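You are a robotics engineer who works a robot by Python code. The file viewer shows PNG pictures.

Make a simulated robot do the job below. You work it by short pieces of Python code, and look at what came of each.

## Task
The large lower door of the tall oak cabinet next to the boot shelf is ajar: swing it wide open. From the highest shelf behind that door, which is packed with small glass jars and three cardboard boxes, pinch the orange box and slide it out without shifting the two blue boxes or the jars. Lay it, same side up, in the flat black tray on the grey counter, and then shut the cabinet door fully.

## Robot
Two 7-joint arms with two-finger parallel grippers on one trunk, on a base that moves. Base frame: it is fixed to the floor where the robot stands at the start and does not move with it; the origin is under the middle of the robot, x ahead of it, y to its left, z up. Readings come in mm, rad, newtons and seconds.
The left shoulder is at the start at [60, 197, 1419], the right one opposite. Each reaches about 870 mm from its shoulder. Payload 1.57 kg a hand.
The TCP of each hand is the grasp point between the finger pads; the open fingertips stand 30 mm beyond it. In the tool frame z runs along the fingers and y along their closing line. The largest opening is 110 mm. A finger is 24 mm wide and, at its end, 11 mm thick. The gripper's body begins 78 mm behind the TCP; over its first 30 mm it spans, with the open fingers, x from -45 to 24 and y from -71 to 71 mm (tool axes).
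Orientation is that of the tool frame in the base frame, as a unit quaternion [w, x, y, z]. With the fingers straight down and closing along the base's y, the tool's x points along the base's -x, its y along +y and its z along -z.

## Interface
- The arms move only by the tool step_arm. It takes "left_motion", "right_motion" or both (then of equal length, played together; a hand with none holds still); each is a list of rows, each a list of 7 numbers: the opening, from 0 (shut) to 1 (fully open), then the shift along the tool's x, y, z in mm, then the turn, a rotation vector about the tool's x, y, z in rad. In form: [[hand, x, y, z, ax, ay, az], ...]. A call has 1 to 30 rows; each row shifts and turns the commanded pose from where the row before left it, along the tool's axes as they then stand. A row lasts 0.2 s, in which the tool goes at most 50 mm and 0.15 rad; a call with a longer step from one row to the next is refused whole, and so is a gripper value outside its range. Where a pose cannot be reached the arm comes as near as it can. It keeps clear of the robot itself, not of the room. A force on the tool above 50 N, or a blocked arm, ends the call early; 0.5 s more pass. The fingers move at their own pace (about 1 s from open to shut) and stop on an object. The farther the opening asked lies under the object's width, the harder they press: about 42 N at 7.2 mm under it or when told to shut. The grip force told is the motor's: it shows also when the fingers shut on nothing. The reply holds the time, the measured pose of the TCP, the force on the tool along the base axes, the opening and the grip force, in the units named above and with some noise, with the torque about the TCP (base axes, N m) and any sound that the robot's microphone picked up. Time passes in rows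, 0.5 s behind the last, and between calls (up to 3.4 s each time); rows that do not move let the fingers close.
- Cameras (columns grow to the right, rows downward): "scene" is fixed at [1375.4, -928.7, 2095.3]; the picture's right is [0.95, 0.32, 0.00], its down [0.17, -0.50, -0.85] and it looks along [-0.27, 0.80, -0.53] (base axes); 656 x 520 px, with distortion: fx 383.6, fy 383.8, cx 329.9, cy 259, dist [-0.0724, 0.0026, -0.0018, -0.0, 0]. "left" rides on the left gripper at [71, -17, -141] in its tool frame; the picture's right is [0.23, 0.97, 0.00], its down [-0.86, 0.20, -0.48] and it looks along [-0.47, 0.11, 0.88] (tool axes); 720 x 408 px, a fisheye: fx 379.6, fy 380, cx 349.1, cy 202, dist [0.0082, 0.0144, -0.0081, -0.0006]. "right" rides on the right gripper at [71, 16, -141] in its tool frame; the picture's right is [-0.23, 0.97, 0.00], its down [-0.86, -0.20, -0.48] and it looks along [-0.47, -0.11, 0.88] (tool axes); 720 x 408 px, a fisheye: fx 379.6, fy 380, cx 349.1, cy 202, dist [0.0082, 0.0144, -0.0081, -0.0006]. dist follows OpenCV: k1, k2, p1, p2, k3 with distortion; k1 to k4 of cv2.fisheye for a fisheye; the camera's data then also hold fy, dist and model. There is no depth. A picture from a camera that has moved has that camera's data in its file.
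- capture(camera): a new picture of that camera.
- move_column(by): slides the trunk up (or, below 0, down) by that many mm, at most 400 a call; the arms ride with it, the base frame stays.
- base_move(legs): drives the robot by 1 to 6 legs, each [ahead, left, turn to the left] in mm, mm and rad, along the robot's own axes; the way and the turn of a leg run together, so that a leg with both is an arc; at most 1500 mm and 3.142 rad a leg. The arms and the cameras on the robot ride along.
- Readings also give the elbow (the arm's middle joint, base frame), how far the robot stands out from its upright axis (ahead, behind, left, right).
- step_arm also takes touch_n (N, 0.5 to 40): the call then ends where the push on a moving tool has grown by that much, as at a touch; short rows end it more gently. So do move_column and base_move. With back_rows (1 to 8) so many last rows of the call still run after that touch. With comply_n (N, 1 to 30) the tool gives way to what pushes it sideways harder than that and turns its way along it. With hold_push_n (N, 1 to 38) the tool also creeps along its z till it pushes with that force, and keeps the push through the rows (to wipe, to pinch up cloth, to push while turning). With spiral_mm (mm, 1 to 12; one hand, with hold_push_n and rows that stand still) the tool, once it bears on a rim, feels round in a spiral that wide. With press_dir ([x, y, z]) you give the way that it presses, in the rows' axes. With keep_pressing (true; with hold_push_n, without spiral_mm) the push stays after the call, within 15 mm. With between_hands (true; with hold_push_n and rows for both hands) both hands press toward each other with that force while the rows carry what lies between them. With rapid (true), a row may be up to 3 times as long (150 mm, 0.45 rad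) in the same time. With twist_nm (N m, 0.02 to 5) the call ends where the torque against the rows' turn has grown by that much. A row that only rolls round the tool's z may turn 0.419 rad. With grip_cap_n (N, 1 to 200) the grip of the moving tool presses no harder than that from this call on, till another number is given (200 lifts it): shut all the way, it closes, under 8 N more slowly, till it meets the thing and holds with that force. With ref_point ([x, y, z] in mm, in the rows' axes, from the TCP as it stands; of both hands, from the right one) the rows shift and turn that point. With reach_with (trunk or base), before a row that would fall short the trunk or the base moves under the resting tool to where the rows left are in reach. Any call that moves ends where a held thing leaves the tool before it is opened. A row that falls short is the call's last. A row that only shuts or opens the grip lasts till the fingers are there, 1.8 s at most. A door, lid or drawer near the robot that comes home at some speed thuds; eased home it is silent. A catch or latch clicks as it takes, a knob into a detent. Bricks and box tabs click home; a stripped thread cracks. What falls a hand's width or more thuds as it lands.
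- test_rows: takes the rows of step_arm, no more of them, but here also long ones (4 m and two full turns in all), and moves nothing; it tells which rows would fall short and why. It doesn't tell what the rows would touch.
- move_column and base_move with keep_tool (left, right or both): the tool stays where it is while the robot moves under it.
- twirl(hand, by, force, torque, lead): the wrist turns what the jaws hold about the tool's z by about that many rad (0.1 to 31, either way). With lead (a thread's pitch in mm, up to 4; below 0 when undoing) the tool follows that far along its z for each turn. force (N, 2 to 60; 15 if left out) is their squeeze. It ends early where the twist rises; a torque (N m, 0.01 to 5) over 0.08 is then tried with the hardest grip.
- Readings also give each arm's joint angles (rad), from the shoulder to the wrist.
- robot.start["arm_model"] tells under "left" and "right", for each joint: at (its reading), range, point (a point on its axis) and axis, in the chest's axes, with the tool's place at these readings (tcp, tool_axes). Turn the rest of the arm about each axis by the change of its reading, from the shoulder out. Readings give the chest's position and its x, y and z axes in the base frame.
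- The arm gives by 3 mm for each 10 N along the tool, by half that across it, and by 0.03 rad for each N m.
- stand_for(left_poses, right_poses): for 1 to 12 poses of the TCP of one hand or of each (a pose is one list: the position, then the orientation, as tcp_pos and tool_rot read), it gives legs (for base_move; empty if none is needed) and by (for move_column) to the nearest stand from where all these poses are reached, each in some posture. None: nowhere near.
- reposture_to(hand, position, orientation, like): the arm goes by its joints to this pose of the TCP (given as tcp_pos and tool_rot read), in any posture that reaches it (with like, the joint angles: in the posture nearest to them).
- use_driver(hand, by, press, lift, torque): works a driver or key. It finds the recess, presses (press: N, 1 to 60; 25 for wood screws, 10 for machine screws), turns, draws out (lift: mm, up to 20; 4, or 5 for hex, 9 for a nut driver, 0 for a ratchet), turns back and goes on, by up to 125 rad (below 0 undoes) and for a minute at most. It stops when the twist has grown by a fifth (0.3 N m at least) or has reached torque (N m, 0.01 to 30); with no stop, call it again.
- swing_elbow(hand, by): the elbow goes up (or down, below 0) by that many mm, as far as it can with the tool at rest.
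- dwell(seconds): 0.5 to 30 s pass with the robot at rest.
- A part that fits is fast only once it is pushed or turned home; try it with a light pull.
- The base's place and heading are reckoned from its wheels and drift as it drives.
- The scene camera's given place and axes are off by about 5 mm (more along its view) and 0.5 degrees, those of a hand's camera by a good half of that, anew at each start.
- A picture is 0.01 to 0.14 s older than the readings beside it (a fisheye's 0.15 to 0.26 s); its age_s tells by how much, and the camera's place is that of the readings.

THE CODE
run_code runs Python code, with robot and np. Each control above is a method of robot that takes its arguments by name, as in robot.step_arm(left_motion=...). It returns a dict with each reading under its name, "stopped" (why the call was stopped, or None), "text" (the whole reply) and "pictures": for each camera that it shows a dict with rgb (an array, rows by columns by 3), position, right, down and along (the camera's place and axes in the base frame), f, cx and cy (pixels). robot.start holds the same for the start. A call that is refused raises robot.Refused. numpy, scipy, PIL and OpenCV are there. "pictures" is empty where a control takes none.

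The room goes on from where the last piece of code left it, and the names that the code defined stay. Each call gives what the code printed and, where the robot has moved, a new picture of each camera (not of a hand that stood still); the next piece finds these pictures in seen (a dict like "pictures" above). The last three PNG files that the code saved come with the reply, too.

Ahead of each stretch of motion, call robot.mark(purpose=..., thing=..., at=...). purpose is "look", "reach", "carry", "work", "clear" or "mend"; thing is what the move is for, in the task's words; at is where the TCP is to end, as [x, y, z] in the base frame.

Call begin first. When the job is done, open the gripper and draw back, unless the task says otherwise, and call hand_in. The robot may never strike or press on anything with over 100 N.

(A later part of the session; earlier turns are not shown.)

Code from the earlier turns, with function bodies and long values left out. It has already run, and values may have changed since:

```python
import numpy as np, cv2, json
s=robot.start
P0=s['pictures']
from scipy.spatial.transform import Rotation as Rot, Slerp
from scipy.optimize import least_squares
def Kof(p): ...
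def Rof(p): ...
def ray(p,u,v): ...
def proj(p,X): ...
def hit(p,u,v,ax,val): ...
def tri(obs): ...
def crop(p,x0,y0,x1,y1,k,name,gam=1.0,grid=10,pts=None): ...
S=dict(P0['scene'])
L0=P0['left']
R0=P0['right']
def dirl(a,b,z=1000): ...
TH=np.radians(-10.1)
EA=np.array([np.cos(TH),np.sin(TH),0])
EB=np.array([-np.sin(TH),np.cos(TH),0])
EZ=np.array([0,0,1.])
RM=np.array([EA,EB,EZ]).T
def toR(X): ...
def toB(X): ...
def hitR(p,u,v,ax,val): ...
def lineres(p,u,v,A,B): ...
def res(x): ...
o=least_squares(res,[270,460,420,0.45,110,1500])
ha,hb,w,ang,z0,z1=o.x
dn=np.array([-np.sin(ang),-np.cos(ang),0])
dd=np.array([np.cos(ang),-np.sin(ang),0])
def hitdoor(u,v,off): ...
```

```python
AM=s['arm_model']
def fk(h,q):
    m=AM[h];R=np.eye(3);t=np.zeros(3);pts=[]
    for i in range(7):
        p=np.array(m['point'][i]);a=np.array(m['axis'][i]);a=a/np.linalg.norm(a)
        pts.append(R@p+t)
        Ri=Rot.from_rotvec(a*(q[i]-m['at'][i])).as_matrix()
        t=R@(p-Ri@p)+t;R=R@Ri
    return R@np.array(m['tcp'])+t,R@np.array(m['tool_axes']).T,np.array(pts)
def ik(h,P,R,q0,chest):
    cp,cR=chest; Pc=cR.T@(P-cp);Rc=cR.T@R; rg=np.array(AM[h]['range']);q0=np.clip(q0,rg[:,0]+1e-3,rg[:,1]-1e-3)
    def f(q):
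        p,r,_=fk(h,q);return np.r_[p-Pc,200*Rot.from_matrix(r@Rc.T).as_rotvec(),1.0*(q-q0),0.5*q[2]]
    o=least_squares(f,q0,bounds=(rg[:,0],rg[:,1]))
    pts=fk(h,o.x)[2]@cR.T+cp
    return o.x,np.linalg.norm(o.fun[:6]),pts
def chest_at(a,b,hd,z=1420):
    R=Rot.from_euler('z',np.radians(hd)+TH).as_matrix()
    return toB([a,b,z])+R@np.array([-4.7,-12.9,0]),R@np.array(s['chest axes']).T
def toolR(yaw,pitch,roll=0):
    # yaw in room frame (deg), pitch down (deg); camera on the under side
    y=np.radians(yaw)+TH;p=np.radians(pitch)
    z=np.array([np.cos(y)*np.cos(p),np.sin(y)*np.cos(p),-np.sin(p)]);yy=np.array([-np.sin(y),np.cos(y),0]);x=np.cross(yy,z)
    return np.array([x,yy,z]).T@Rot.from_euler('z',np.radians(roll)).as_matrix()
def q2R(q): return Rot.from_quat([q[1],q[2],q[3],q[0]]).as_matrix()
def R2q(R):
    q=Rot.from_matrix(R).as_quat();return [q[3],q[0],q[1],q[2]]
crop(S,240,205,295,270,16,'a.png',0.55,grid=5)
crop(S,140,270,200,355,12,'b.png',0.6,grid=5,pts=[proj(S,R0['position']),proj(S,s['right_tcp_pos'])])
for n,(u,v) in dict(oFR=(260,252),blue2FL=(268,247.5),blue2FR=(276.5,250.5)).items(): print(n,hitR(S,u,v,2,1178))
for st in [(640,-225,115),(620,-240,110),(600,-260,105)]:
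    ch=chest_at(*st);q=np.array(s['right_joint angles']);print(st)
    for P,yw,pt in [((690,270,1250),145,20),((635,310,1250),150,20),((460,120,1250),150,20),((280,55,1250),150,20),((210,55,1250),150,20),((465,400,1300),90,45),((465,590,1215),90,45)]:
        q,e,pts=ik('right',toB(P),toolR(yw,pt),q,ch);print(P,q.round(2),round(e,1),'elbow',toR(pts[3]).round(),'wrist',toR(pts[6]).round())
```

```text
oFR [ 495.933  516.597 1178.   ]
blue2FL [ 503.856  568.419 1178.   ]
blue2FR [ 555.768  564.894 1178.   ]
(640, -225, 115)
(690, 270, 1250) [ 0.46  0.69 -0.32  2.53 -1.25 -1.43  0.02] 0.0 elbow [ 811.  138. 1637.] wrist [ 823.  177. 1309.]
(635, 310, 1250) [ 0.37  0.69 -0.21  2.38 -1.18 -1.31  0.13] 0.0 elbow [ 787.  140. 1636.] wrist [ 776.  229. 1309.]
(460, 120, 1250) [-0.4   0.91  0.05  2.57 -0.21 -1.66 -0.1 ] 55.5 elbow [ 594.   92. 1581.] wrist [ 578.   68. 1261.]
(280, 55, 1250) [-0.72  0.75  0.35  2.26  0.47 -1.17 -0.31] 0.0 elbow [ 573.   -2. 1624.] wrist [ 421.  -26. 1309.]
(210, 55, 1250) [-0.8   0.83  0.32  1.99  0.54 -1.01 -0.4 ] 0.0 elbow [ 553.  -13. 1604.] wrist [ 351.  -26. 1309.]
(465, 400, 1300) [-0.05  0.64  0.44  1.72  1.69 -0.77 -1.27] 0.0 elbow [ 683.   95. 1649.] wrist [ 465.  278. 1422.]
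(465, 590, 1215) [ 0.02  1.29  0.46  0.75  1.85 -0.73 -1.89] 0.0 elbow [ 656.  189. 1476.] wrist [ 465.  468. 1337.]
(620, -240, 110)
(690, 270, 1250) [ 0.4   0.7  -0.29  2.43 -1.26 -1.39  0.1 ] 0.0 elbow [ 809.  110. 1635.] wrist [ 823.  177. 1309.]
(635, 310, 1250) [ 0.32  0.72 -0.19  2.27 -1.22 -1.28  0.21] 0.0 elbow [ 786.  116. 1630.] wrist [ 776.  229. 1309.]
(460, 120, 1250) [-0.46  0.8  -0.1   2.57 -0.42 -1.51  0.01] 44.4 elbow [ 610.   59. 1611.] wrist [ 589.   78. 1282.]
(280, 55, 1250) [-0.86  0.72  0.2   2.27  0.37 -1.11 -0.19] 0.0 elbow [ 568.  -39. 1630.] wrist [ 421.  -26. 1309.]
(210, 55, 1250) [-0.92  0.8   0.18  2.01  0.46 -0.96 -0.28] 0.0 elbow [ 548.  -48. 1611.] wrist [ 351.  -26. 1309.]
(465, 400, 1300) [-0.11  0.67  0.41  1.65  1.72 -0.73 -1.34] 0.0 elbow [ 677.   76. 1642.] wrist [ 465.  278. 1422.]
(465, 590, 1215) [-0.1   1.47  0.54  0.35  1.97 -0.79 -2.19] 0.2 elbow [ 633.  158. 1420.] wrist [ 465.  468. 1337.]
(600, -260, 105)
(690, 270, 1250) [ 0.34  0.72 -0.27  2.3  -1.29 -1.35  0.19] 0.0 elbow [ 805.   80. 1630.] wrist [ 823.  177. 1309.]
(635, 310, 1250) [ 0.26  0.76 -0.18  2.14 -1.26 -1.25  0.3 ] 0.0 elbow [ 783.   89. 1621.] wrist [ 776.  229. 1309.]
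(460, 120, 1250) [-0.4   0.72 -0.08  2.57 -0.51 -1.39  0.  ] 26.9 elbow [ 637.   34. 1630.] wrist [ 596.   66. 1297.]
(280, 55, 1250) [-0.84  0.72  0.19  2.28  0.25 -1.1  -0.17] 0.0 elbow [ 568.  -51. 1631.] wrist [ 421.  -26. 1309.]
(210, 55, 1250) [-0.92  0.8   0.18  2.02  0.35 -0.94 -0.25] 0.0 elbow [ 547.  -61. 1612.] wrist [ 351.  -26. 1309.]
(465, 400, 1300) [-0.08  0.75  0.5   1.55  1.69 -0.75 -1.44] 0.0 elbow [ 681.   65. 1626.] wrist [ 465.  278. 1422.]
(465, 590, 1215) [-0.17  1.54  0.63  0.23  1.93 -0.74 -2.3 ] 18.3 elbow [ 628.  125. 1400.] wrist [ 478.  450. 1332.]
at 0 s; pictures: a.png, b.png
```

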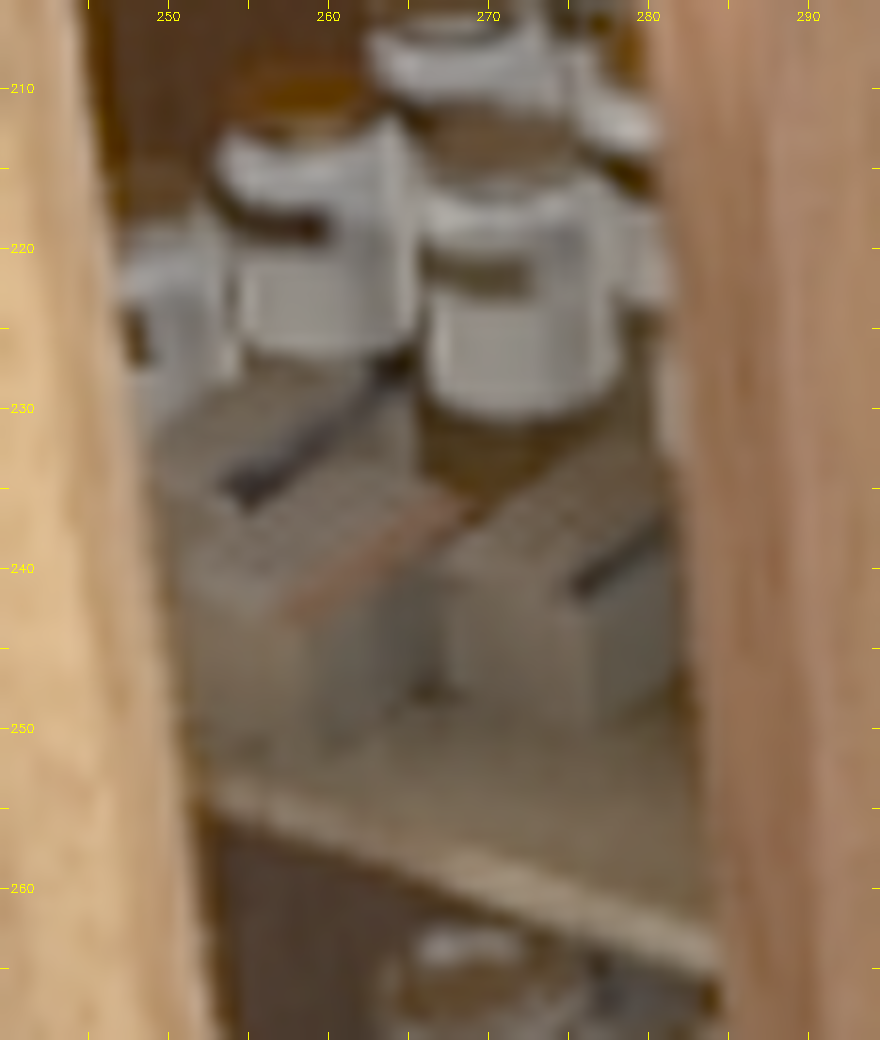

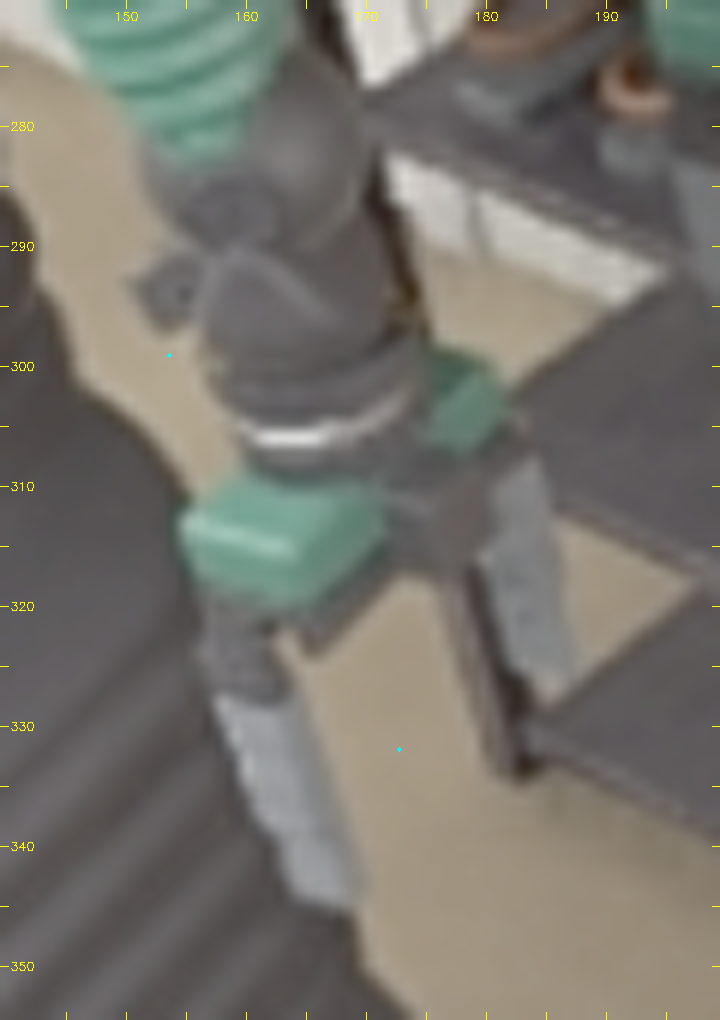

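```python
def arcleg(p0,p1):
    # p = (a,b,heading deg) in room frame -> constant-twist leg
    th=np.radians(p1[2]-p0[2]);d=np.array(p1[:2],float)-p0[:2];h=np.radians(p0[2])+th/2
    v=np.array([[np.cos(h),np.sin(h)],[-np.sin(h),np.cos(h)]])@d*((th/2)/np.sin(th/2) if abs(th)>1e-6 else 1)
    return [float(v[0]),float(v[1]),float(th)]
def arcpose(p0,leg,f):
    th=leg[2]*f;h=np.radians(p0[2])+th/2;k=(np.sin(th/2)/(th/2) if abs(th)>1e-6 else 1)
    d=np.array([[np.cos(h),-np.sin(h)],[np.sin(h),np.cos(h)]])@np.array(leg[:2])*f*k
    return np.array([p0[0]+d[0],p0[1]+d[1],p0[2]+np.degrees(th)])
def baseR(r):
    x,y,h=r['robot x, y, heading'];p=toR([x,y,0]);return np.array([p[0],p[1],np.degrees(h-TH)])
def body2room(p,x,y):
    h=np.radians(p[2]);return np.array([p[0]+x*np.cos(h)-y*np.sin(h),p[1]+x*np.sin(h)+y*np.cos(h)])
def segd(P,A,B):
    t=np.clip((P-A)@(B-A)/((B-A)@(B-A)),0,1);return np.linalg.norm(P-A-t*(B-A))
ST=(700,-205,118)
p0=baseR(s);leg=arcleg(p0,ST);print(p0,leg)
A=np.array([257,449.]);B=np.array([648,258.])
for f in np.linspace(0,1,11):
    p=arcpose(p0,leg,f)
    print(round(f,1),p.round(),{n:round(segd(body2room(p,*xy),A,B)) for n,xy in dict(LH=(343,287),LHf=(388,358),LHf2=(319,358),RH=(379,-22),FL=(300,300),FR=(300,-300),F=(300,0)).items()})
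ch=chest_at(*ST);q=np.array(s['right_joint angles'])
print('hands',body2room(ST,343,287),body2room(ST,379,-22))
for P,yw,pt in [((700,230,1090),140,40),((635,310,1100),150,30),((460,120,1100),150,30),((280,55,1100),150,30),((210,55,1100),150,30),((470,380,1300),90,45),((470,540,1215),90,45)]:
    q,e,pts=ik('right',toB(P),toolR(yw,pt),q,ch);print(P,q.round(2),round(e,1),'elbow',toR(pts[3]).round(),'wrist',toR(pts[5]).round())
```

```text
[-2.095  2.065 10.1  ] [140.9658891084068, -840.7621074295506, 1.8832102629018816]
0.0 [-2.  2. 10.] {'LH': 81, 'LHf': 3, 'LHf2': 38, 'RH': 310, 'FL': 96, 'FR': 581, 'F': 338}
0.1 [ 34. -75.  21.] {'LH': 122, 'LHf': 41, 'LHf2': 92, 'RH': 307, 'FL': 145, 'FR': 555, 'F': 350}
0.2 [  84. -144.   32.] {'LH': 166, 'LHf': 90, 'LHf2': 151, 'RH': 300, 'FL': 195, 'FR': 522, 'F': 355}
0.3 [ 146. -203.   42.] {'LH': 210, 'LHf': 142, 'LHf2': 209, 'RH': 290, 'FL': 245, 'FR': 486, 'F': 355}
0.4 [ 217. -248.   53.] {'LH': 254, 'LHf': 197, 'LHf2': 265, 'RH': 276, 'FL': 294, 'FR': 446, 'F': 349}
0.5 [ 296. -280.   64.] {'LH': 295, 'LHf': 250, 'LHf2': 319, 'RH': 259, 'FL': 338, 'FR': 403, 'F': 338}
0.6 [ 380. -296.   75.] {'LH': 333, 'LHf': 302, 'LHf2': 370, 'RH': 240, 'FL': 378, 'FR': 358, 'F': 321}
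0.7 [ 465. -297.   86.] {'LH': 366, 'LHf': 350, 'LHf2': 415, 'RH': 219, 'FL': 411, 'FR': 311, 'F': 300}
0.8 [ 549. -281.   96.] {'LH': 393, 'LHf': 393, 'LHf2': 451, 'RH': 197, 'FL': 436, 'FR': 265, 'F': 275}
0.9 [ 628. -250.  107.] {'LH': 412, 'LHf': 428, 'LHf2': 478, 'RH': 174, 'FL': 453, 'FR': 222, 'F': 247}
1.0 [ 700. -205.  118.] {'LH': 424, 'LHf': 455, 'LHf2': 496, 'RH': 153, 'FL': 460, 'FR': 185, 'F': 217}
hands [285.565 -36.887] [541.495 139.966]
(700, 230, 1090) [ 0.03  1.16 -0.31  2.57 -0.6  -1.5  -0.07] 2.1 elbow [ 725.  214. 1514.] wrist [ 844.  112. 1244.]
(635, 310, 1100) [ 0.04  1.14 -0.3   2.25 -0.77 -1.4   0.04] 0.0 elbow [ 727.  213. 1519.] wrist [ 817.  205. 1221.]
(460, 120, 1100) [-0.45  1.15  0.23  2.39  0.09 -1.44 -0.2 ] 0.0 elbow [ 602.  112. 1515.] wrist [ 642.   15. 1221.]
(280, 55, 1100) [-0.71  1.19  0.39  1.84  0.5  -1.07 -0.45] 0.0 elbow [ 561.   38. 1503.] wrist [ 462.  -50. 1221.]
(210, 55, 1100) [-0.8   1.26  0.36  1.53  0.62 -0.88 -0.57] 0.0 elbow [ 550.   17. 1482.] wrist [ 392.  -50. 1221.]
(470, 380, 1300) [-0.11  0.67  0.49  1.69  1.72 -0.9  -1.21] 0.0 elbow [ 712.  113. 1644.] wrist [ 470.  208. 1472.]
(470, 540, 1215) [-0.04  1.13  0.4   1.07  1.74 -0.75 -1.55] 0.0 elbow [ 687.  190. 1522.] wrist [ 470.  368. 1387.]
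at 0 s; pictures: none, as the robot has not moved
```

```python
HG=np.array([253.,455.])
def doorpt(deg,r,off=0):
    a=np.radians(deg);return HG+r*np.array([np.cos(a),-np.sin(a)])+off*np.array([-np.sin(a),-np.cos(a)])
for st in [(700,-205,118),(700,-300,112),(740,-280,115),(680,-320,108),(760,-250,120)]:
  for z,pt in [(1100,30),(1200,30)]:
    ch=chest_at(*st);q=np.array(s['right_joint angles']);out=[]
    for dg in range(22,100,8):
        P=doorpt(dg,420,-35)
        q,e,pts=ik('right',toB([*P,z]),toolR(150,pt),q,ch);E=toR(pts[3])
        out.append([dg,e,segd(E[:2],HG,doorpt(dg,432)),q[3]])
    out=np.array(out);print(st,z,'err',out[:,1].max().round(1),'elbow clr',out[:,2].min().round(),'q4',out[:,3].min().round(2),out[:,3].max().round(2))
```

```text
(700, -205, 118) 1100 err 0.0 elbow clr 131.0 q4 1.75 2.53
(700, -205, 118) 1200 err 53.7 elbow clr 93.0 q4 1.9 2.57
(700, -300, 112) 1100 err 0.0 elbow clr 189.0 q4 1.64 2.3
(700, -300, 112) 1200 err 0.0 elbow clr 230.0 q4 1.79 2.48
(740, -280, 115) 1100 err 0.0 elbow clr 185.0 q4 1.51 2.29
(740, -280, 115) 1200 err 0.0 elbow clr 232.0 q4 1.67 2.47
(680, -320, 108) 1100 err 0.0 elbow clr 200.0 q4 1.65 2.24
(680, -320, 108) 1200 err 0.0 elbow clr 242.0 q4 1.8 2.41
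(760, -250, 120) 1100 err 0.0 elbow clr 161.0 q4 1.5 2.36
(760, -250, 120) 1200 err 0.0 elbow clr 209.0 q4 1.65 2.56
at 0 s; pictures: none, as the robot has not moved
```

```python
ST=(720,-290,113)
leg=arcleg(p0,ST);print(leg)
robot.mark(purpose='reach',thing='large lower door of the tall oak cabinet',at=[float(v) for v in toB([*body2room(ST,379,-22),1000])])
f=0.3
r=robot.base_move(legs=[[v*f for v in leg]])
print(r['text']);print(baseR(r),arcpose(p0,leg,f))
```

```text
[100.1315072885917, -888.7426622486636, 1.7959438003021653]
clock: 2.1
left_tcp_pos: [244.5, 184.7, 998.0]
left_tool_rot: [0.0, -0.262, 0.965, -0.003]
left_contact_force: [-0.9, 0.5, -0.7]
left_torque: [0.03, -0.03, 0.02]
left_gripper_width: 110.0
left_grip_force: 0.1
left_joint angles: [0.321, 1.007, 0.0, 2.201, -0.002, -0.07, -0.319]
left_elbow: [235.7, 168.3, 1556.3]
right_tcp_pos: [431.4, -63.5, 997.7]
right_tool_rot: [0.0, -0.261, 0.965, -0.001]
right_contact_force: [-0.2, -0.1, -1.4]
right_torque: [0.0, -0.01, 0.01]
right_gripper_width: 110.0
right_grip_force: 0.0
right_joint angles: [-0.522, 1.042, -0.005, 1.958, 0.026, 0.138, 0.492]
right_elbow: [389.6, -133.4, 1547.0]
the right upper arm leant on something, up to 6 N
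trunk travel left (down, up): [-914.0, 76.0]
robot x, y, heading: [98.0, -244.7, 0.534]
stands out: [431.0, 314.0, 366.0, 293.0]
chest position: [95.7, -237.5, 1417.5]
chest axes: [[0.8636, 0.5041, -0.0021], [-0.5041, 0.8636, -0.004], [-0.0002, 0.0045, 1.0]]
[ 139.394 -223.722   40.696] [ 138.23  -222.823   40.97 ]
at 2 s; pictures: scene, right, left
```

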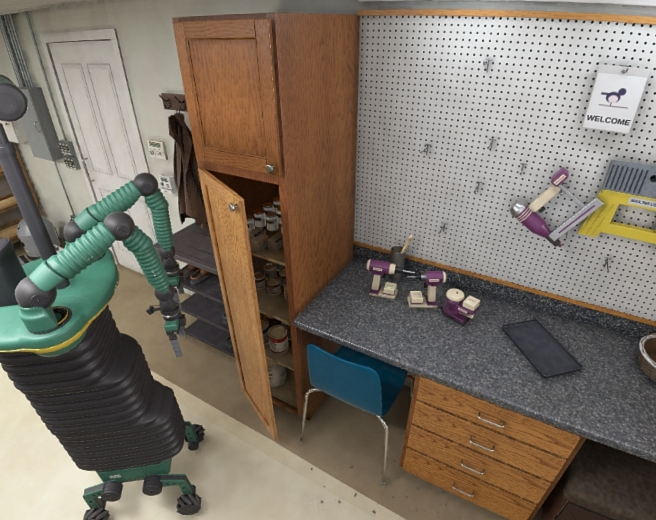

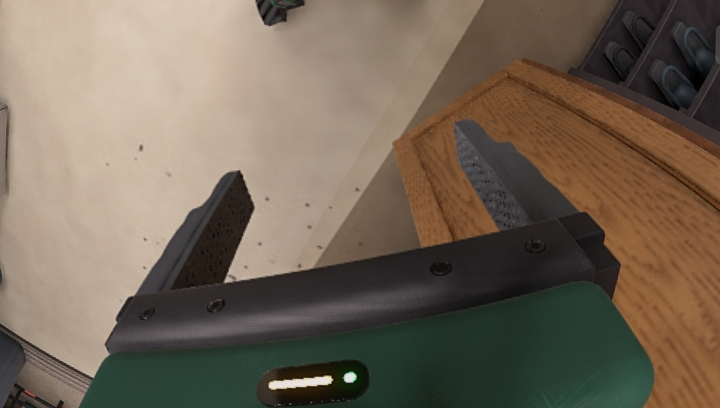

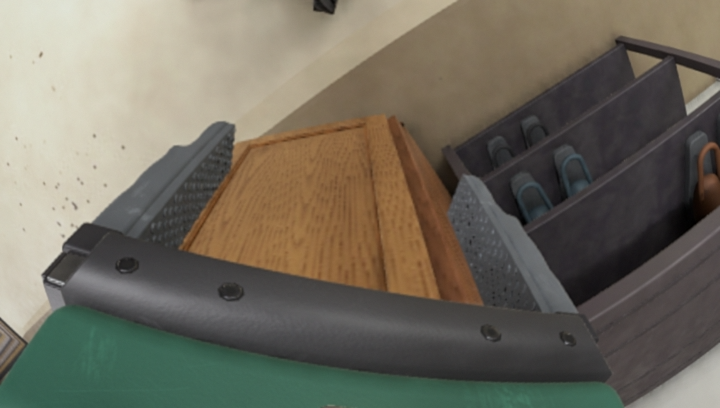

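```python
P1=dict(seen)
r=robot.base_move(legs=[arcleg(baseR(r),ST)])
print(r['text']);print(baseR(r))
```

```text
clock: 5.9
left_tcp_pos: [295.9, -132.4, 999.9]
left_tool_rot: [-0.001, 0.773, -0.634, 0.0]
left_contact_force: [1.0, -0.3, -0.5]
left_torque: [0.02, -0.02, -0.01]
left_gripper_width: 110.0
left_grip_force: 0.1
left_joint angles: [0.318, 1.007, -0.002, 2.203, 0.0, -0.072, -0.318]
left_elbow: [307.7, -143.9, 1554.8]
right_tcp_pos: [588.3, -37.1, 998.9]
right_tool_rot: [-0.001, 0.774, -0.634, 0.0]
right_contact_force: [-0.1, 0.5, 0.0]
right_torque: [0.02, 0.0, -0.02]
right_gripper_width: 110.0
right_grip_force: 0.1
right_joint angles: [-0.52, 1.042, -0.005, 1.958, 0.026, 0.138, 0.492]
right_elbow: [643.3, -100.5, 1543.3]
trunk travel left (down, up): [-914.0, 76.0]
robot x, y, heading: [649.3, -412.7, 1.768]
stands out: [431.0, 322.0, 363.0, 300.0]
chest position: [645.0, -410.0, 1418.1]
chest axes: [[-0.1966, 0.9805, -0.0023], [-0.9805, -0.1966, -0.0021], [-0.0025, 0.0018, 1.0]]
cut short: leg 1
[ 711.612 -292.439  111.399]
at 6 s; pictures: scene, right, left
```

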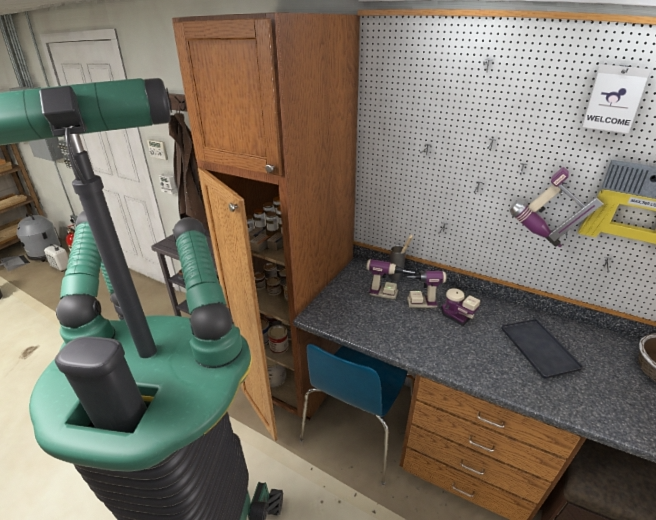

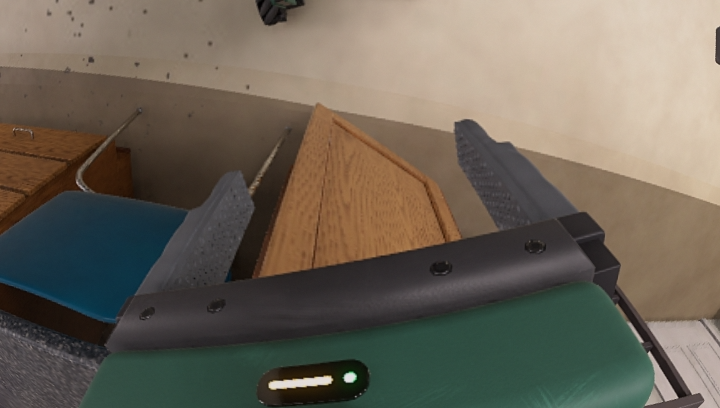

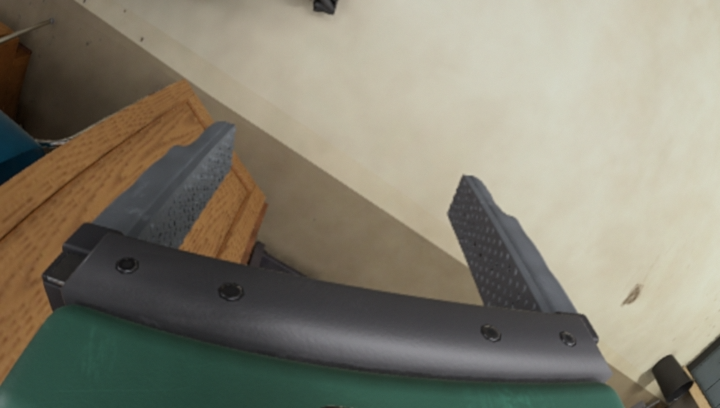

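```python
print(r['stopped'])
def cap(c,n=3):
    fr=[robot.capture(camera=c)['pictures'][c] for _ in range(n)]
    p=dict(fr[-1]);p['rgb']=np.mean([f['rgb'] for f in fr],0).round().astype(np.uint8);return p
R2=cap('right');L2=cap('left');S2=cap('scene')
ha,hb,w,ang,z0,z1=o.x
def doorpts(x):
    ha,hb,w,ang,z0,z1=x
    return [toB([ha+t*w*np.cos(ang),hb-t*w*np.sin(ang),z]) for t in (0,1) for z in np.linspace(z0,1000,8)]
ex=[toB([730,411,0]),toB([1260,404,0])]
crop(R2,230,80,480,290,5,'a.png',0.7,pts=proj(R2,doorpts(o.x)+ex))
crop(L2,0,10,300,270,4,'b.png',0.7,pts=proj(L2,doorpts(o.x)+ex))
print(R2['position'],L2['position'])
```

```text
None
[ 587.1 -107.4 1139.6] [ 325.1 -199.4 1139.2]
at 6 s; pictures: a.png, b.png
```

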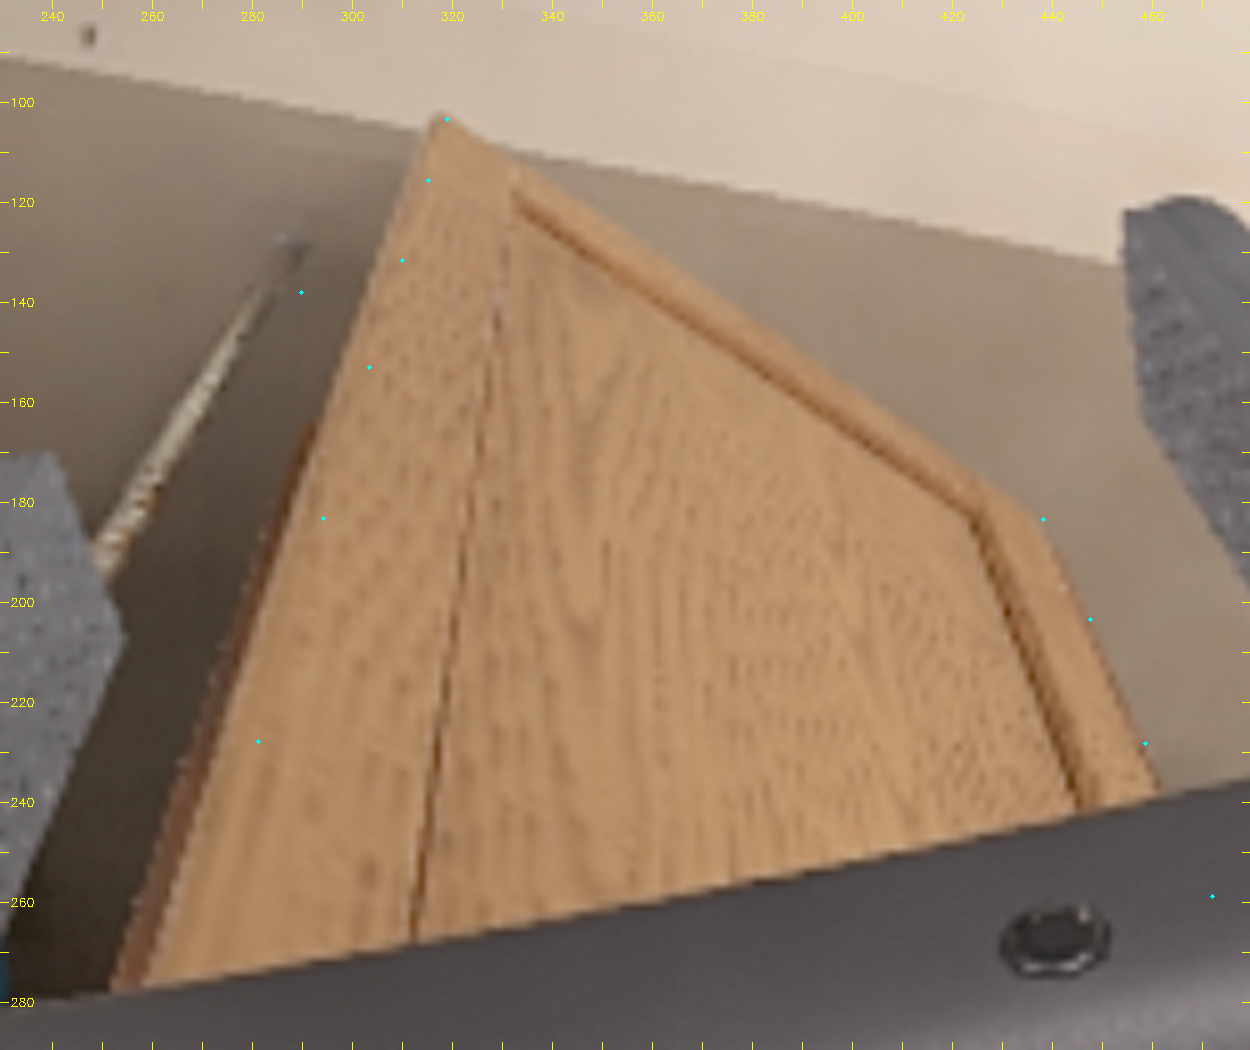

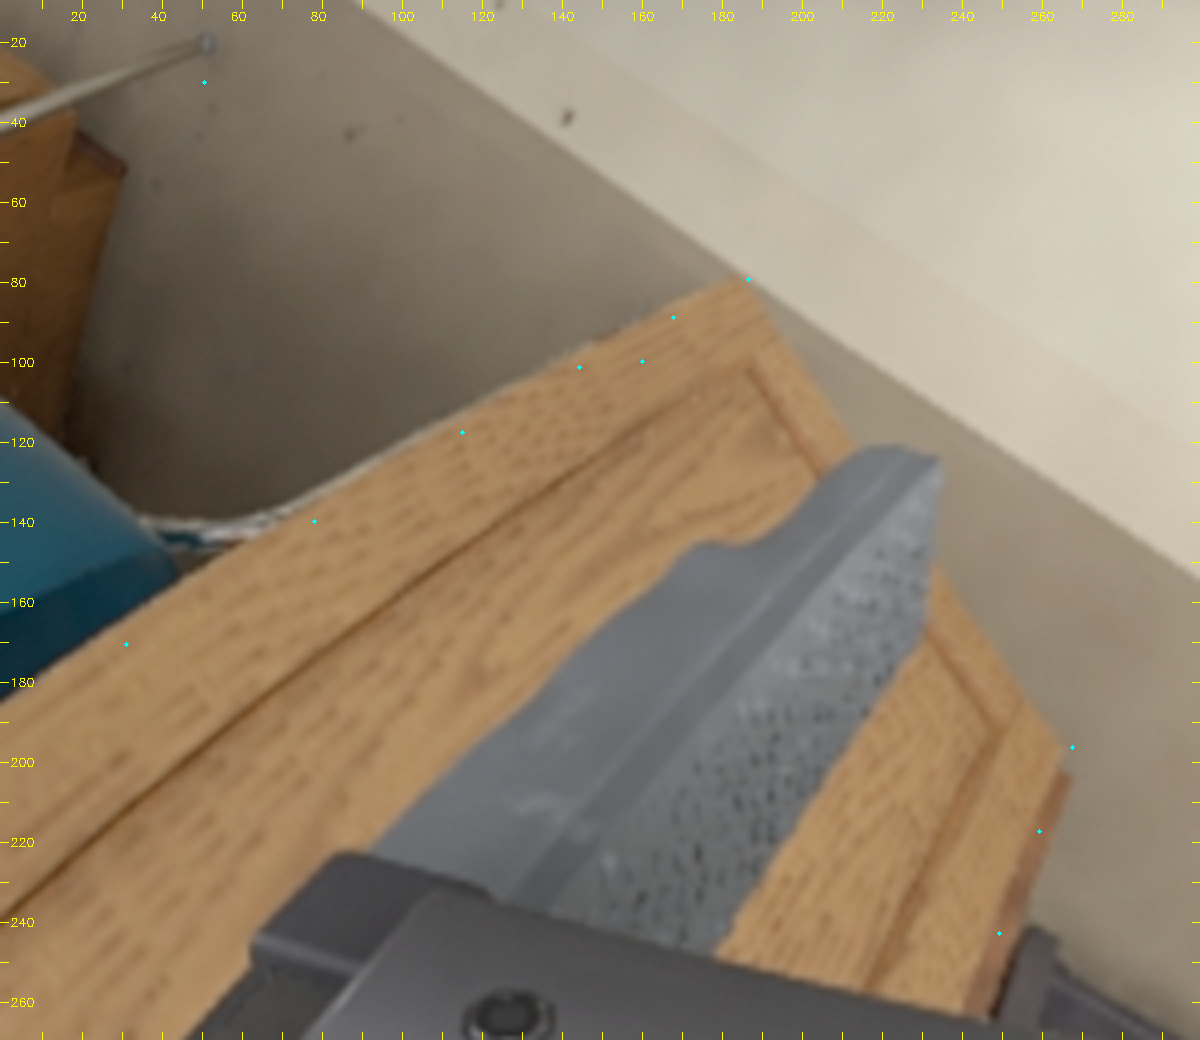

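```python
def res2(x):
    ha,hb,w,ang,z0=x;z1=1565
    H0=toB([ha,hb,z0]);H1=toB([ha,hb,z1]);F0=toB([ha+w*np.cos(ang),hb-w*np.sin(ang),z0]);F1=F0+[0,0,z1-z0]
    r=[proj(R2,F0)-[317.5,101.5],proj(R2,H0)-[437.5,183],proj(L2,F0)-[185.5,77.5],proj(L2,H0)-[265.5,195.5]]
    r=list(np.concatenate(r))
    r+=[lineres(R2,258,277,F0,F1),lineres(R2,462,238,H0,H1),lineres(L2,0,185,F0,F1),lineres(L2,239,262,H0,H1)]
    return np.array(r)
o2=least_squares(res2,o.x[:5]);print(o2.x,np.degrees(o2.x[3]),o2.fun.round(1))
print('free edge',o2.x[:2]+o2.x[2]*np.array([np.cos(o2.x[3]),-np.sin(o2.x[3])]))
for ob in [[(S,301,439),(R2,287.5,128)],[(S,383.5,482),(R2,139,110),(L2,51,20)],[(R2,247,86.5),(P1['right'],357,189)],[(R2,139,110),(L2,51,20)]]:
    X,e=tri(ob);print(toR(X),e)
for z in (0,30,60):
    print(z,[hitR(p,u,v,2,z).round()[:2] for p,u,v in [(S,224,413),(S,303,459.5),(S,405,519),(R2,230,91),(R2,453,132.5),(R2,715,205),(L2,91,10),(L2,299,153),(L0,341,18),(L0,299,119)]])
```

```text
[263.556 445.893 434.13    0.462 116.637] 26.45290848719752 [-1.  -0.  -0.5 -0.  -0.8 -0.7  0.6 -0.1  0.9 -0.4 -0.3  0.4]
free edge [652.233 252.505]
[739.842 378.59   43.451] [array([-1.8,  1.9]), array([-2.1,  4.2])]
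[1257.925  371.171   23.182] [array([-2.3,  3.9]), array([-1.7,  3.3]), array([-1.5,  2.8])]
[889.938 273.183 -45.675] [array([-0. ,  1.2]), array([-1. , -0.5])]
[1241.532  352.959   39.038] [array([-0.1, -0.3]), array([0.1, 0.3])]
0 [array([202., 331.]), array([805., 312.]), array([1428.,  281.]), array([933., 278.]), array([216., 313.]), array([-1300.,   363.]), array([1114.,  264.]), array([239., 316.]), array([247., 304.]), array([584., 303.])]
30 [array([221., 316.]), array([815., 298.]), array([1429.,  267.]), array([924., 271.]), array([226., 305.]), array([-1250.,   353.]), array([1094.,  253.]), array([242., 304.]), array([246., 304.]), array([574., 304.])]
60 [array([240., 302.]), array([826., 284.]), array([1430.,  254.]), array([915., 263.]), array([236., 296.]), array([-1200.,   344.]), array([1074.,  242.]), array([245., 292.]), array([245., 304.]), array([565., 304.])]
at 6 s; pictures: none, as the robot has not moved
```

```python
from scipy.interpolate import CubicSpline, PchipInterpolator
from scipy.spatial.transform import RotationSpline
def pose(r,h): return np.array(r[h+'_tcp_pos'],float),q2R(r[h+'_tool_rot'])
def ease(n,a=0.25,b=0.25):
    t=np.linspace(0,1,1001);v=np.minimum(1,np.minimum(t/a if a else 1,(1-t)/b if b else 1))+0.08
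    c=np.r_[0,np.cumsum((v[1:]+v[:-1])/2)];c/=c[-1];return np.interp(np.arange(1,n+1)/n,t,c)
def path(wps,n=None,v=35,wv=0.11,a=0.25,b=0.25):
    # wps: (P base, R, grip)
    P=np.array([w[0] for w in wps]);Rs=Rot.from_matrix([w[1] for w in wps]);G=np.array([w[2] for w in wps],float)
    d=np.maximum(np.linalg.norm(np.diff(P,axis=0),axis=1)/v,(Rs[:-1].inv()*Rs[1:]).magnitude()/wv)+1e-6
    T=np.r_[0,np.cumsum(d)]
    if n is None: n=max(2,int(np.ceil(T[-1]/(1-(a+b)/2))))
    t=np.minimum(ease(n,a,b)*T[-1],T[-1])
    PP=toB(PchipInterpolator(T,toR(P))(t));RR=(RotationSpline(T,Rs) if len(wps)>2 else Slerp(T,Rs))(t).as_matrix()
    return [(p,R,float(np.clip(g,0,1))) for p,R,g in zip(PP,RR,np.interp(t,T,G))]
def rows(start,pl):
    P,R=start[:2];out=[]
    for p,Q,g in pl:
        out.append([float(g),*map(float,R.T@(p-P)),*map(float,Rot.from_matrix(R.T@Q).as_rotvec())]);P,R=p,Q
    return out
def tipw(T,yaw,pt,g):
    R=toolR(yaw,pt);return (toB(T)-30*R[:,2],R,g)
def W(P,yaw,pt,g): return (toB(P),toolR(yaw,pt),g)
def show(r,hs=('right',)):
    print('stopped',r['stopped'],'base',baseR(r).round(1),'chest z',r['chest position'][2])
    for h in hs:
        P,R=pose(r,h);z=toR(R[:,2]);y=toR(R[:,1])
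        print(h,'tcp',toR(P).round(1),'tip',toR(P+30*R[:,2]).round(1),'yaw %.1f pitch %.1f roll %.1f'%(np.degrees(np.arctan2(-y[0],y[1])),np.degrees(np.arcsin(-z[2])),np.degrees(np.arcsin(y[2]))),'F',toR(r[h+'_contact_force']).round(1),'w',r[h+'_gripper_width'],r[h+'_grip_force'],'q',r[h+'_joint angles'],'elbow',toR(r[h+'_elbow']).round())
    known=('clock','left_','right_','trunk','robot x','stands','chest')
    print([l for l in r['text'].split('\n') if not l.startswith(known)])
def chestof(r): return np.array(r['chest position']),np.array(r['chest axes']).T
def simq(r,h,pl,step=3):
    q=np.array(r[h+'_joint angles']);ch=chestof(r)
    for i,(p,R,g) in enumerate(pl):
        q,e,pts=ik(h,p,R,q,ch)
        if i%step==0 or i==len(pl)-1 or e>1: print(i,'tip',toR(p+30*R[:,2]).round(),q.round(2),round(e,1),'elb',toR(pts[3]).round(),'wr',toR(pts[5]).round())
HG=np.array([260.,448.])
PR=pose(r,'right');PL=pose(r,'left');bp=baseR(r)
plR=path([(*PR,1),tipw((690,205,1020),133,58,0.3),tipw((698,283,1065),150,38,0),tipw((642,311,1085),158,30,0)])
plL=path([(*PL,1),(toB([*body2room(bp,270,410),1000]),PL[1],1),(toB([*body2room(bp,150,480),1000]),PL[1],1)],n=len(plR))
mR=rows(PR,plR);mL=rows(PL,plL);print(len(mR),np.abs(np.array(mR)).max(0))
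simq(r,'right',plR);simq(r,'left',plL,6)
print(robot.test_rows(right_motion=mR,left_motion=mL)['text'])
```

```text
17 [ 0.981 16.959 26.777 15.113  0.054  0.084  0.055]
0 tip [590.  71. 970.] [-0.49  1.02 -0.    2.02  0.01  0.08  0.47] 0.0 elb [ 639.   23. 1548.] wr [ 592.   67. 1243.]
3 tip [631. 112. 983.] [-0.39  0.98 -0.05  2.18 -0.11 -0.2   0.36] 0.0 elb [ 665.   41. 1561.] wr [ 657.   72. 1251.]
6 tip [ 678.  174. 1006.] [-0.19  0.97 -0.14  2.31 -0.34 -0.6   0.18] 0.0 elb [ 712.   75. 1563.] wr [ 749.   86. 1254.]
9 tip [ 695.  231. 1034.] [ 0.07  1.   -0.17  2.26 -0.68 -0.86  0.07] 0.0 elb [ 775.  108. 1555.] wr [ 821.  117. 1247.]
12 tip [ 698.  282. 1064.] [ 0.29  1.07 -0.17  2.05 -1.1  -1.02  0.13] 0.0 elb [ 835.  127. 1538.] wr [ 883.  173. 1234.]
15 tip [ 649.  308. 1083.] [ 0.31  1.12 -0.09  1.86 -1.25 -1.06  0.21] 0.0 elb [ 839.  134. 1521.] wr [ 866.  218. 1223.]
16 tip [ 642.  311. 1085.] [ 0.31  1.13 -0.08  1.84 -1.26 -1.06  0.22] 0.0 elb [ 839.  134. 1519.] wr [ 861.  223. 1221.]
0 tip [311. -81. 970.] [ 0.3   0.99 -0.01  2.24  0.01 -0.1  -0.31] 0.0 elb [ 314.  -87. 1554.] wr [ 311.  -82. 1243.]
6 tip [ 243. -162.  970.] [ 0.65  0.99 -0.03  2.24 -0.2  -0.1  -0.47] 0.0 elb [ 249. -161. 1554.] wr [ 242. -163. 1243.]
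12 tip [ 213. -282.  970.] [ 1.05  0.99 -0.06  2.27 -0.44 -0.13 -0.65] 0.0 elb [ 212. -265. 1554.] wr [ 212. -283. 1243.]
16 tip [ 210. -328.  970.] [ 1.2   0.99 -0.07  2.26 -0.53 -0.13 -0.72] 0.0 elb [ 209. -309. 1554.] wr [ 210. -328. 1243.]
every row is in reach
at 6 s; pictures: scene
```

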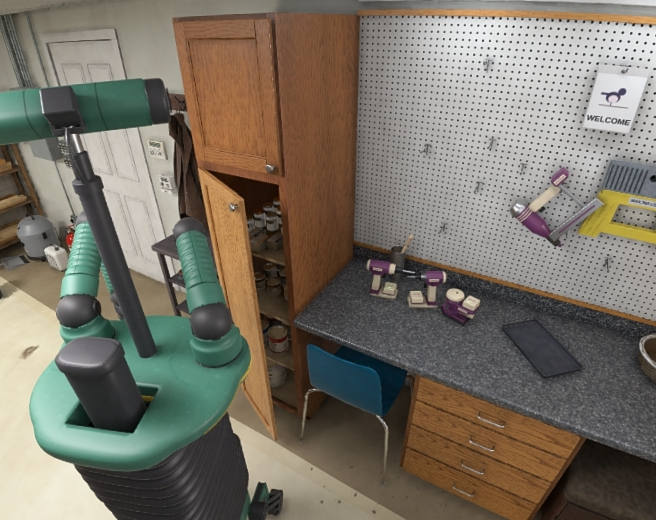

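```python
plR=path([(*PR,1),tipw((694,200,1020),133,58,0.15),tipw((704,283,1065),150,38,0),tipw((644,312,1085),158,30,0)])
plL=path([(*PL,1),(toB([*body2room(bp,270,410),1000]),PL[1],1),(toB([*body2room(bp,150,480),1000]),PL[1],1)],n=len(plR))
def mark(purpose,thing,P): robot.mark(purpose=purpose,thing=thing,at=[float(v) for v in P])
mark('reach','large lower door of the tall oak cabinet',plR[-1][0])
r=robot.step_arm(right_motion=rows(PR,plR),left_motion=rows(PL,plL))
CR=plR[-1];CL=plL[-1]
show(r,('right','left'))
```

```text
stopped None base [ 711.7 -292.4  111.4] chest z 1418.1
right tcp [ 671.   301.4 1099.8] tip [ 646.9  311.2 1084.8] yaw 158.0 pitch 30.0 roll 0.1 F [-0.3 -0.6 -0.5] w 0.0 32.7 q [0.192, 1.145, -0.194, 1.836, -1.189, -1.141, 0.257] elbow [ 826.  130. 1518.]
left tcp [ 210.8 -327.2 1001.2] tip [ 210.8 -327.2  971.2] yaw 111.4 pitch 90.0 roll 0.0 F [-0.7  0.5  0.4] w 110.0 0.1 q [1.216, 1.002, -0.052, 2.215, -0.527, -0.089, -0.719] elbow [ 224. -316. 1557.]
["left joints allow a turn about the tool's z of: [3.665, -6.109]", "right joints allow a turn about the tool's z of: [2.793, -3.665]"]
at 10 s; pictures: scene, right, left
```

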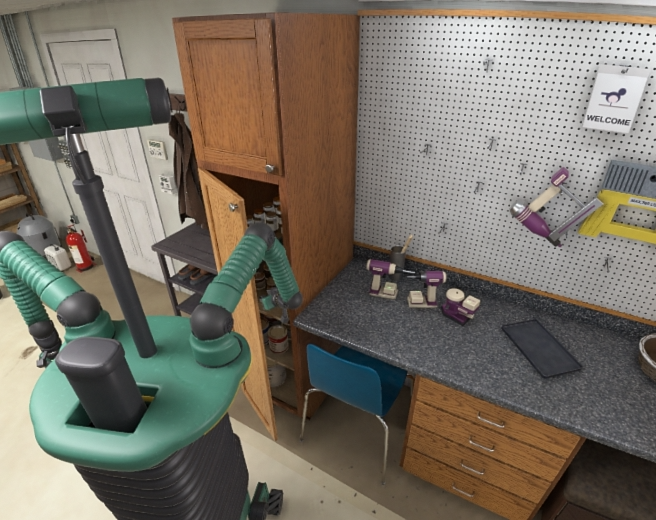

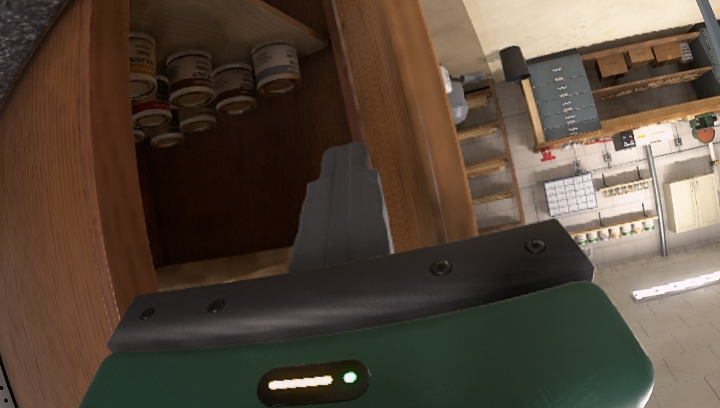

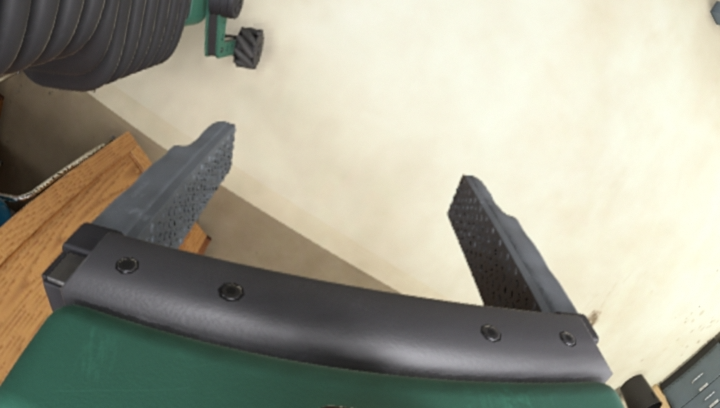

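```python
R3=cap('right')
pts=[toB([*doorpt(26.4,437,off),z]) for off in (0,-19) for z in np.linspace(960,1140,10)]
crop(R3,260,0,520,280,4,'a.png',0.6,pts=proj(R3,pts))
```

```text
at 10 s; pictures: a.png
```

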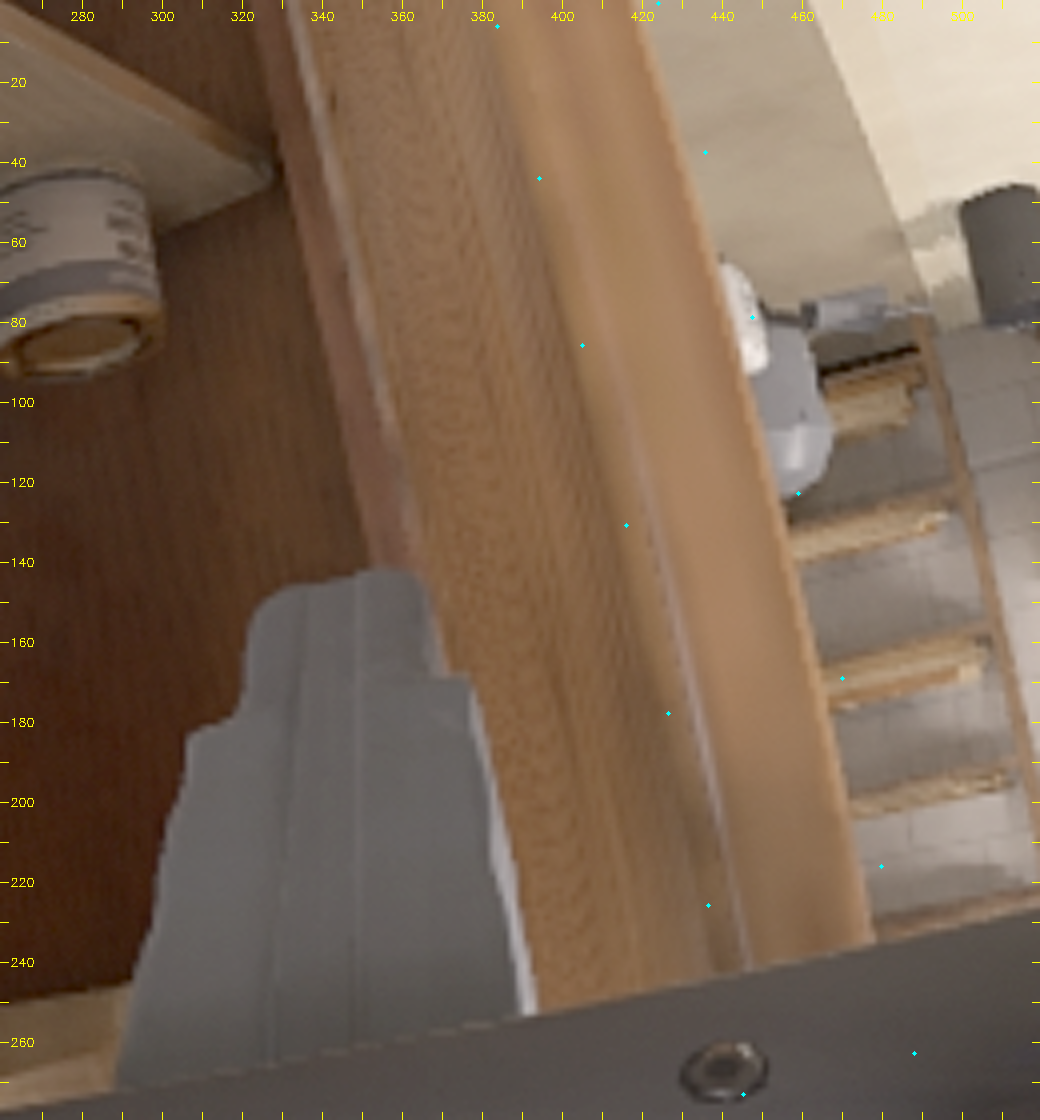

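```python
wp=[CR]+[tipw((*doorpt(dg,400,-30),1085),np.interp(dg,[26,45,82],[160,162,152]),30,0) for dg in (27,34,42,50,58,66,74,82)]
pl=path(wp,v=30,a=0.3,b=0.35);print(len(pl))
t=robot.test_rows(right_motion=rows(CR,pl))['text'];print(t)
if 'every row' in t:
    mark('work','large lower door of the tall oak cabinet',pl[-1][0])
    r=robot.step_arm(right_motion=rows(CR,pl));CR=pl[-1];show(r)
```

```text
21
every row is in reach
stopped None base [ 711.7 -292.4  111.4] chest z 1417.5
right tcp [ 370.7   44.1 1101.3] tip [ 347.8   56.3 1086.2] yaw 151.9 pitch 30.1 roll 0.1 F [-0.2  0.4  0.2] w 0.0 32.3 q [-0.503, 1.136, 0.36, 2.046, 0.136, -1.075, -0.368] elbow [ 637.   14. 1518.]
["right joints allow a turn about the tool's z of: [2.967, 0.0]"]
at 15 s; pictures: scene, right
```

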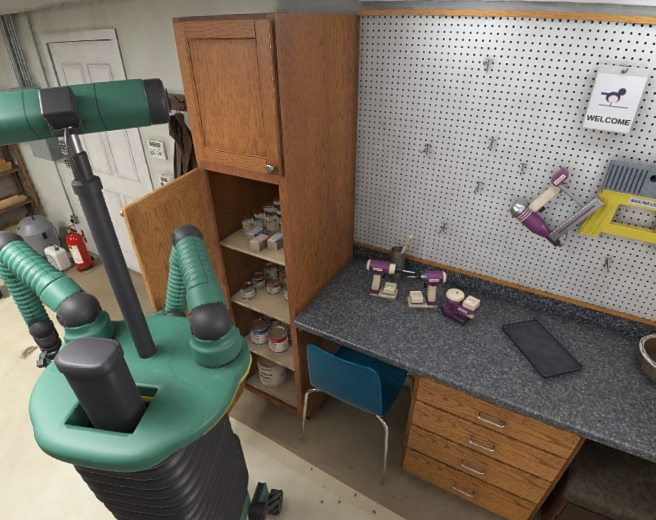

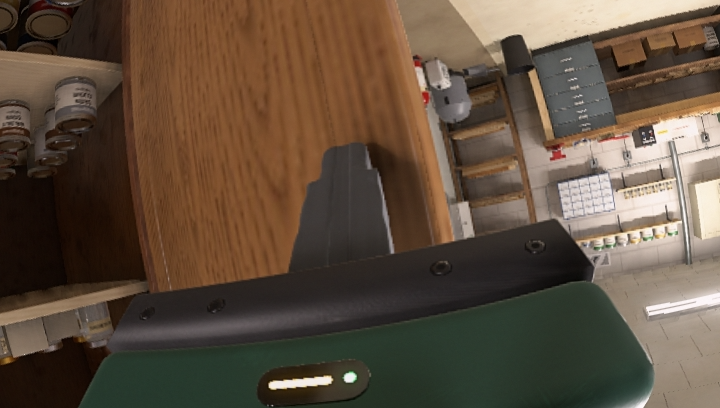

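```python
R4=cap('right');S4=cap('scene')
X=hitR(S4,124,207,2,1565);print(X,np.degrees(np.arctan2(HG[1]-X[1],X[0]-HG[0])))
wp=[CR]+[tipw((*doorpt(dg,400,-30),1085),152,30,0) for dg in (88,94,100)]
pl=path(wp,n=14,a=0.1,b=0.2)
mark('work','large lower door of the tall oak cabinet',pl[-1][0])
r=robot.step_arm(right_motion=rows(CR,pl),touch_n=7);CR=pl[-1];show(r)
```

```text
[ 327.648   30.031 1565.   ] 80.80642073406729
stopped stopped in row 3 (right hand): the arm was blocked (upper arm on the robot's body); the commanded pose is now the measured one base [ 711.7 -292.4  111.4] chest z 1417.8
right tcp [ 354.9   41.6 1102.5] tip [ 332.    53.7 1087.4] yaw 152.0 pitch 30.2 roll 0.1 F [-0.5  0.3 -0.1] w 0.0 32.7 q [-0.524, 1.145, 0.368, 1.995, 0.164, -1.042, -0.386] elbow [ 632.   12. 1518.]
["right joints allow a turn about the tool's z of: [2.967, 0.0]", 'the right upper arm leant on something, up to 50 N', 'hardest press of base, trunk or arm so far: 47 N', 'stops so far: 1', "stopped in row 3 (right hand): the arm was blocked (upper arm on the robot's body); the commanded pose is now the measured one"]
at 16 s; hardest press of base, trunk or arm so far: 47 N; pictures: scene, right
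```

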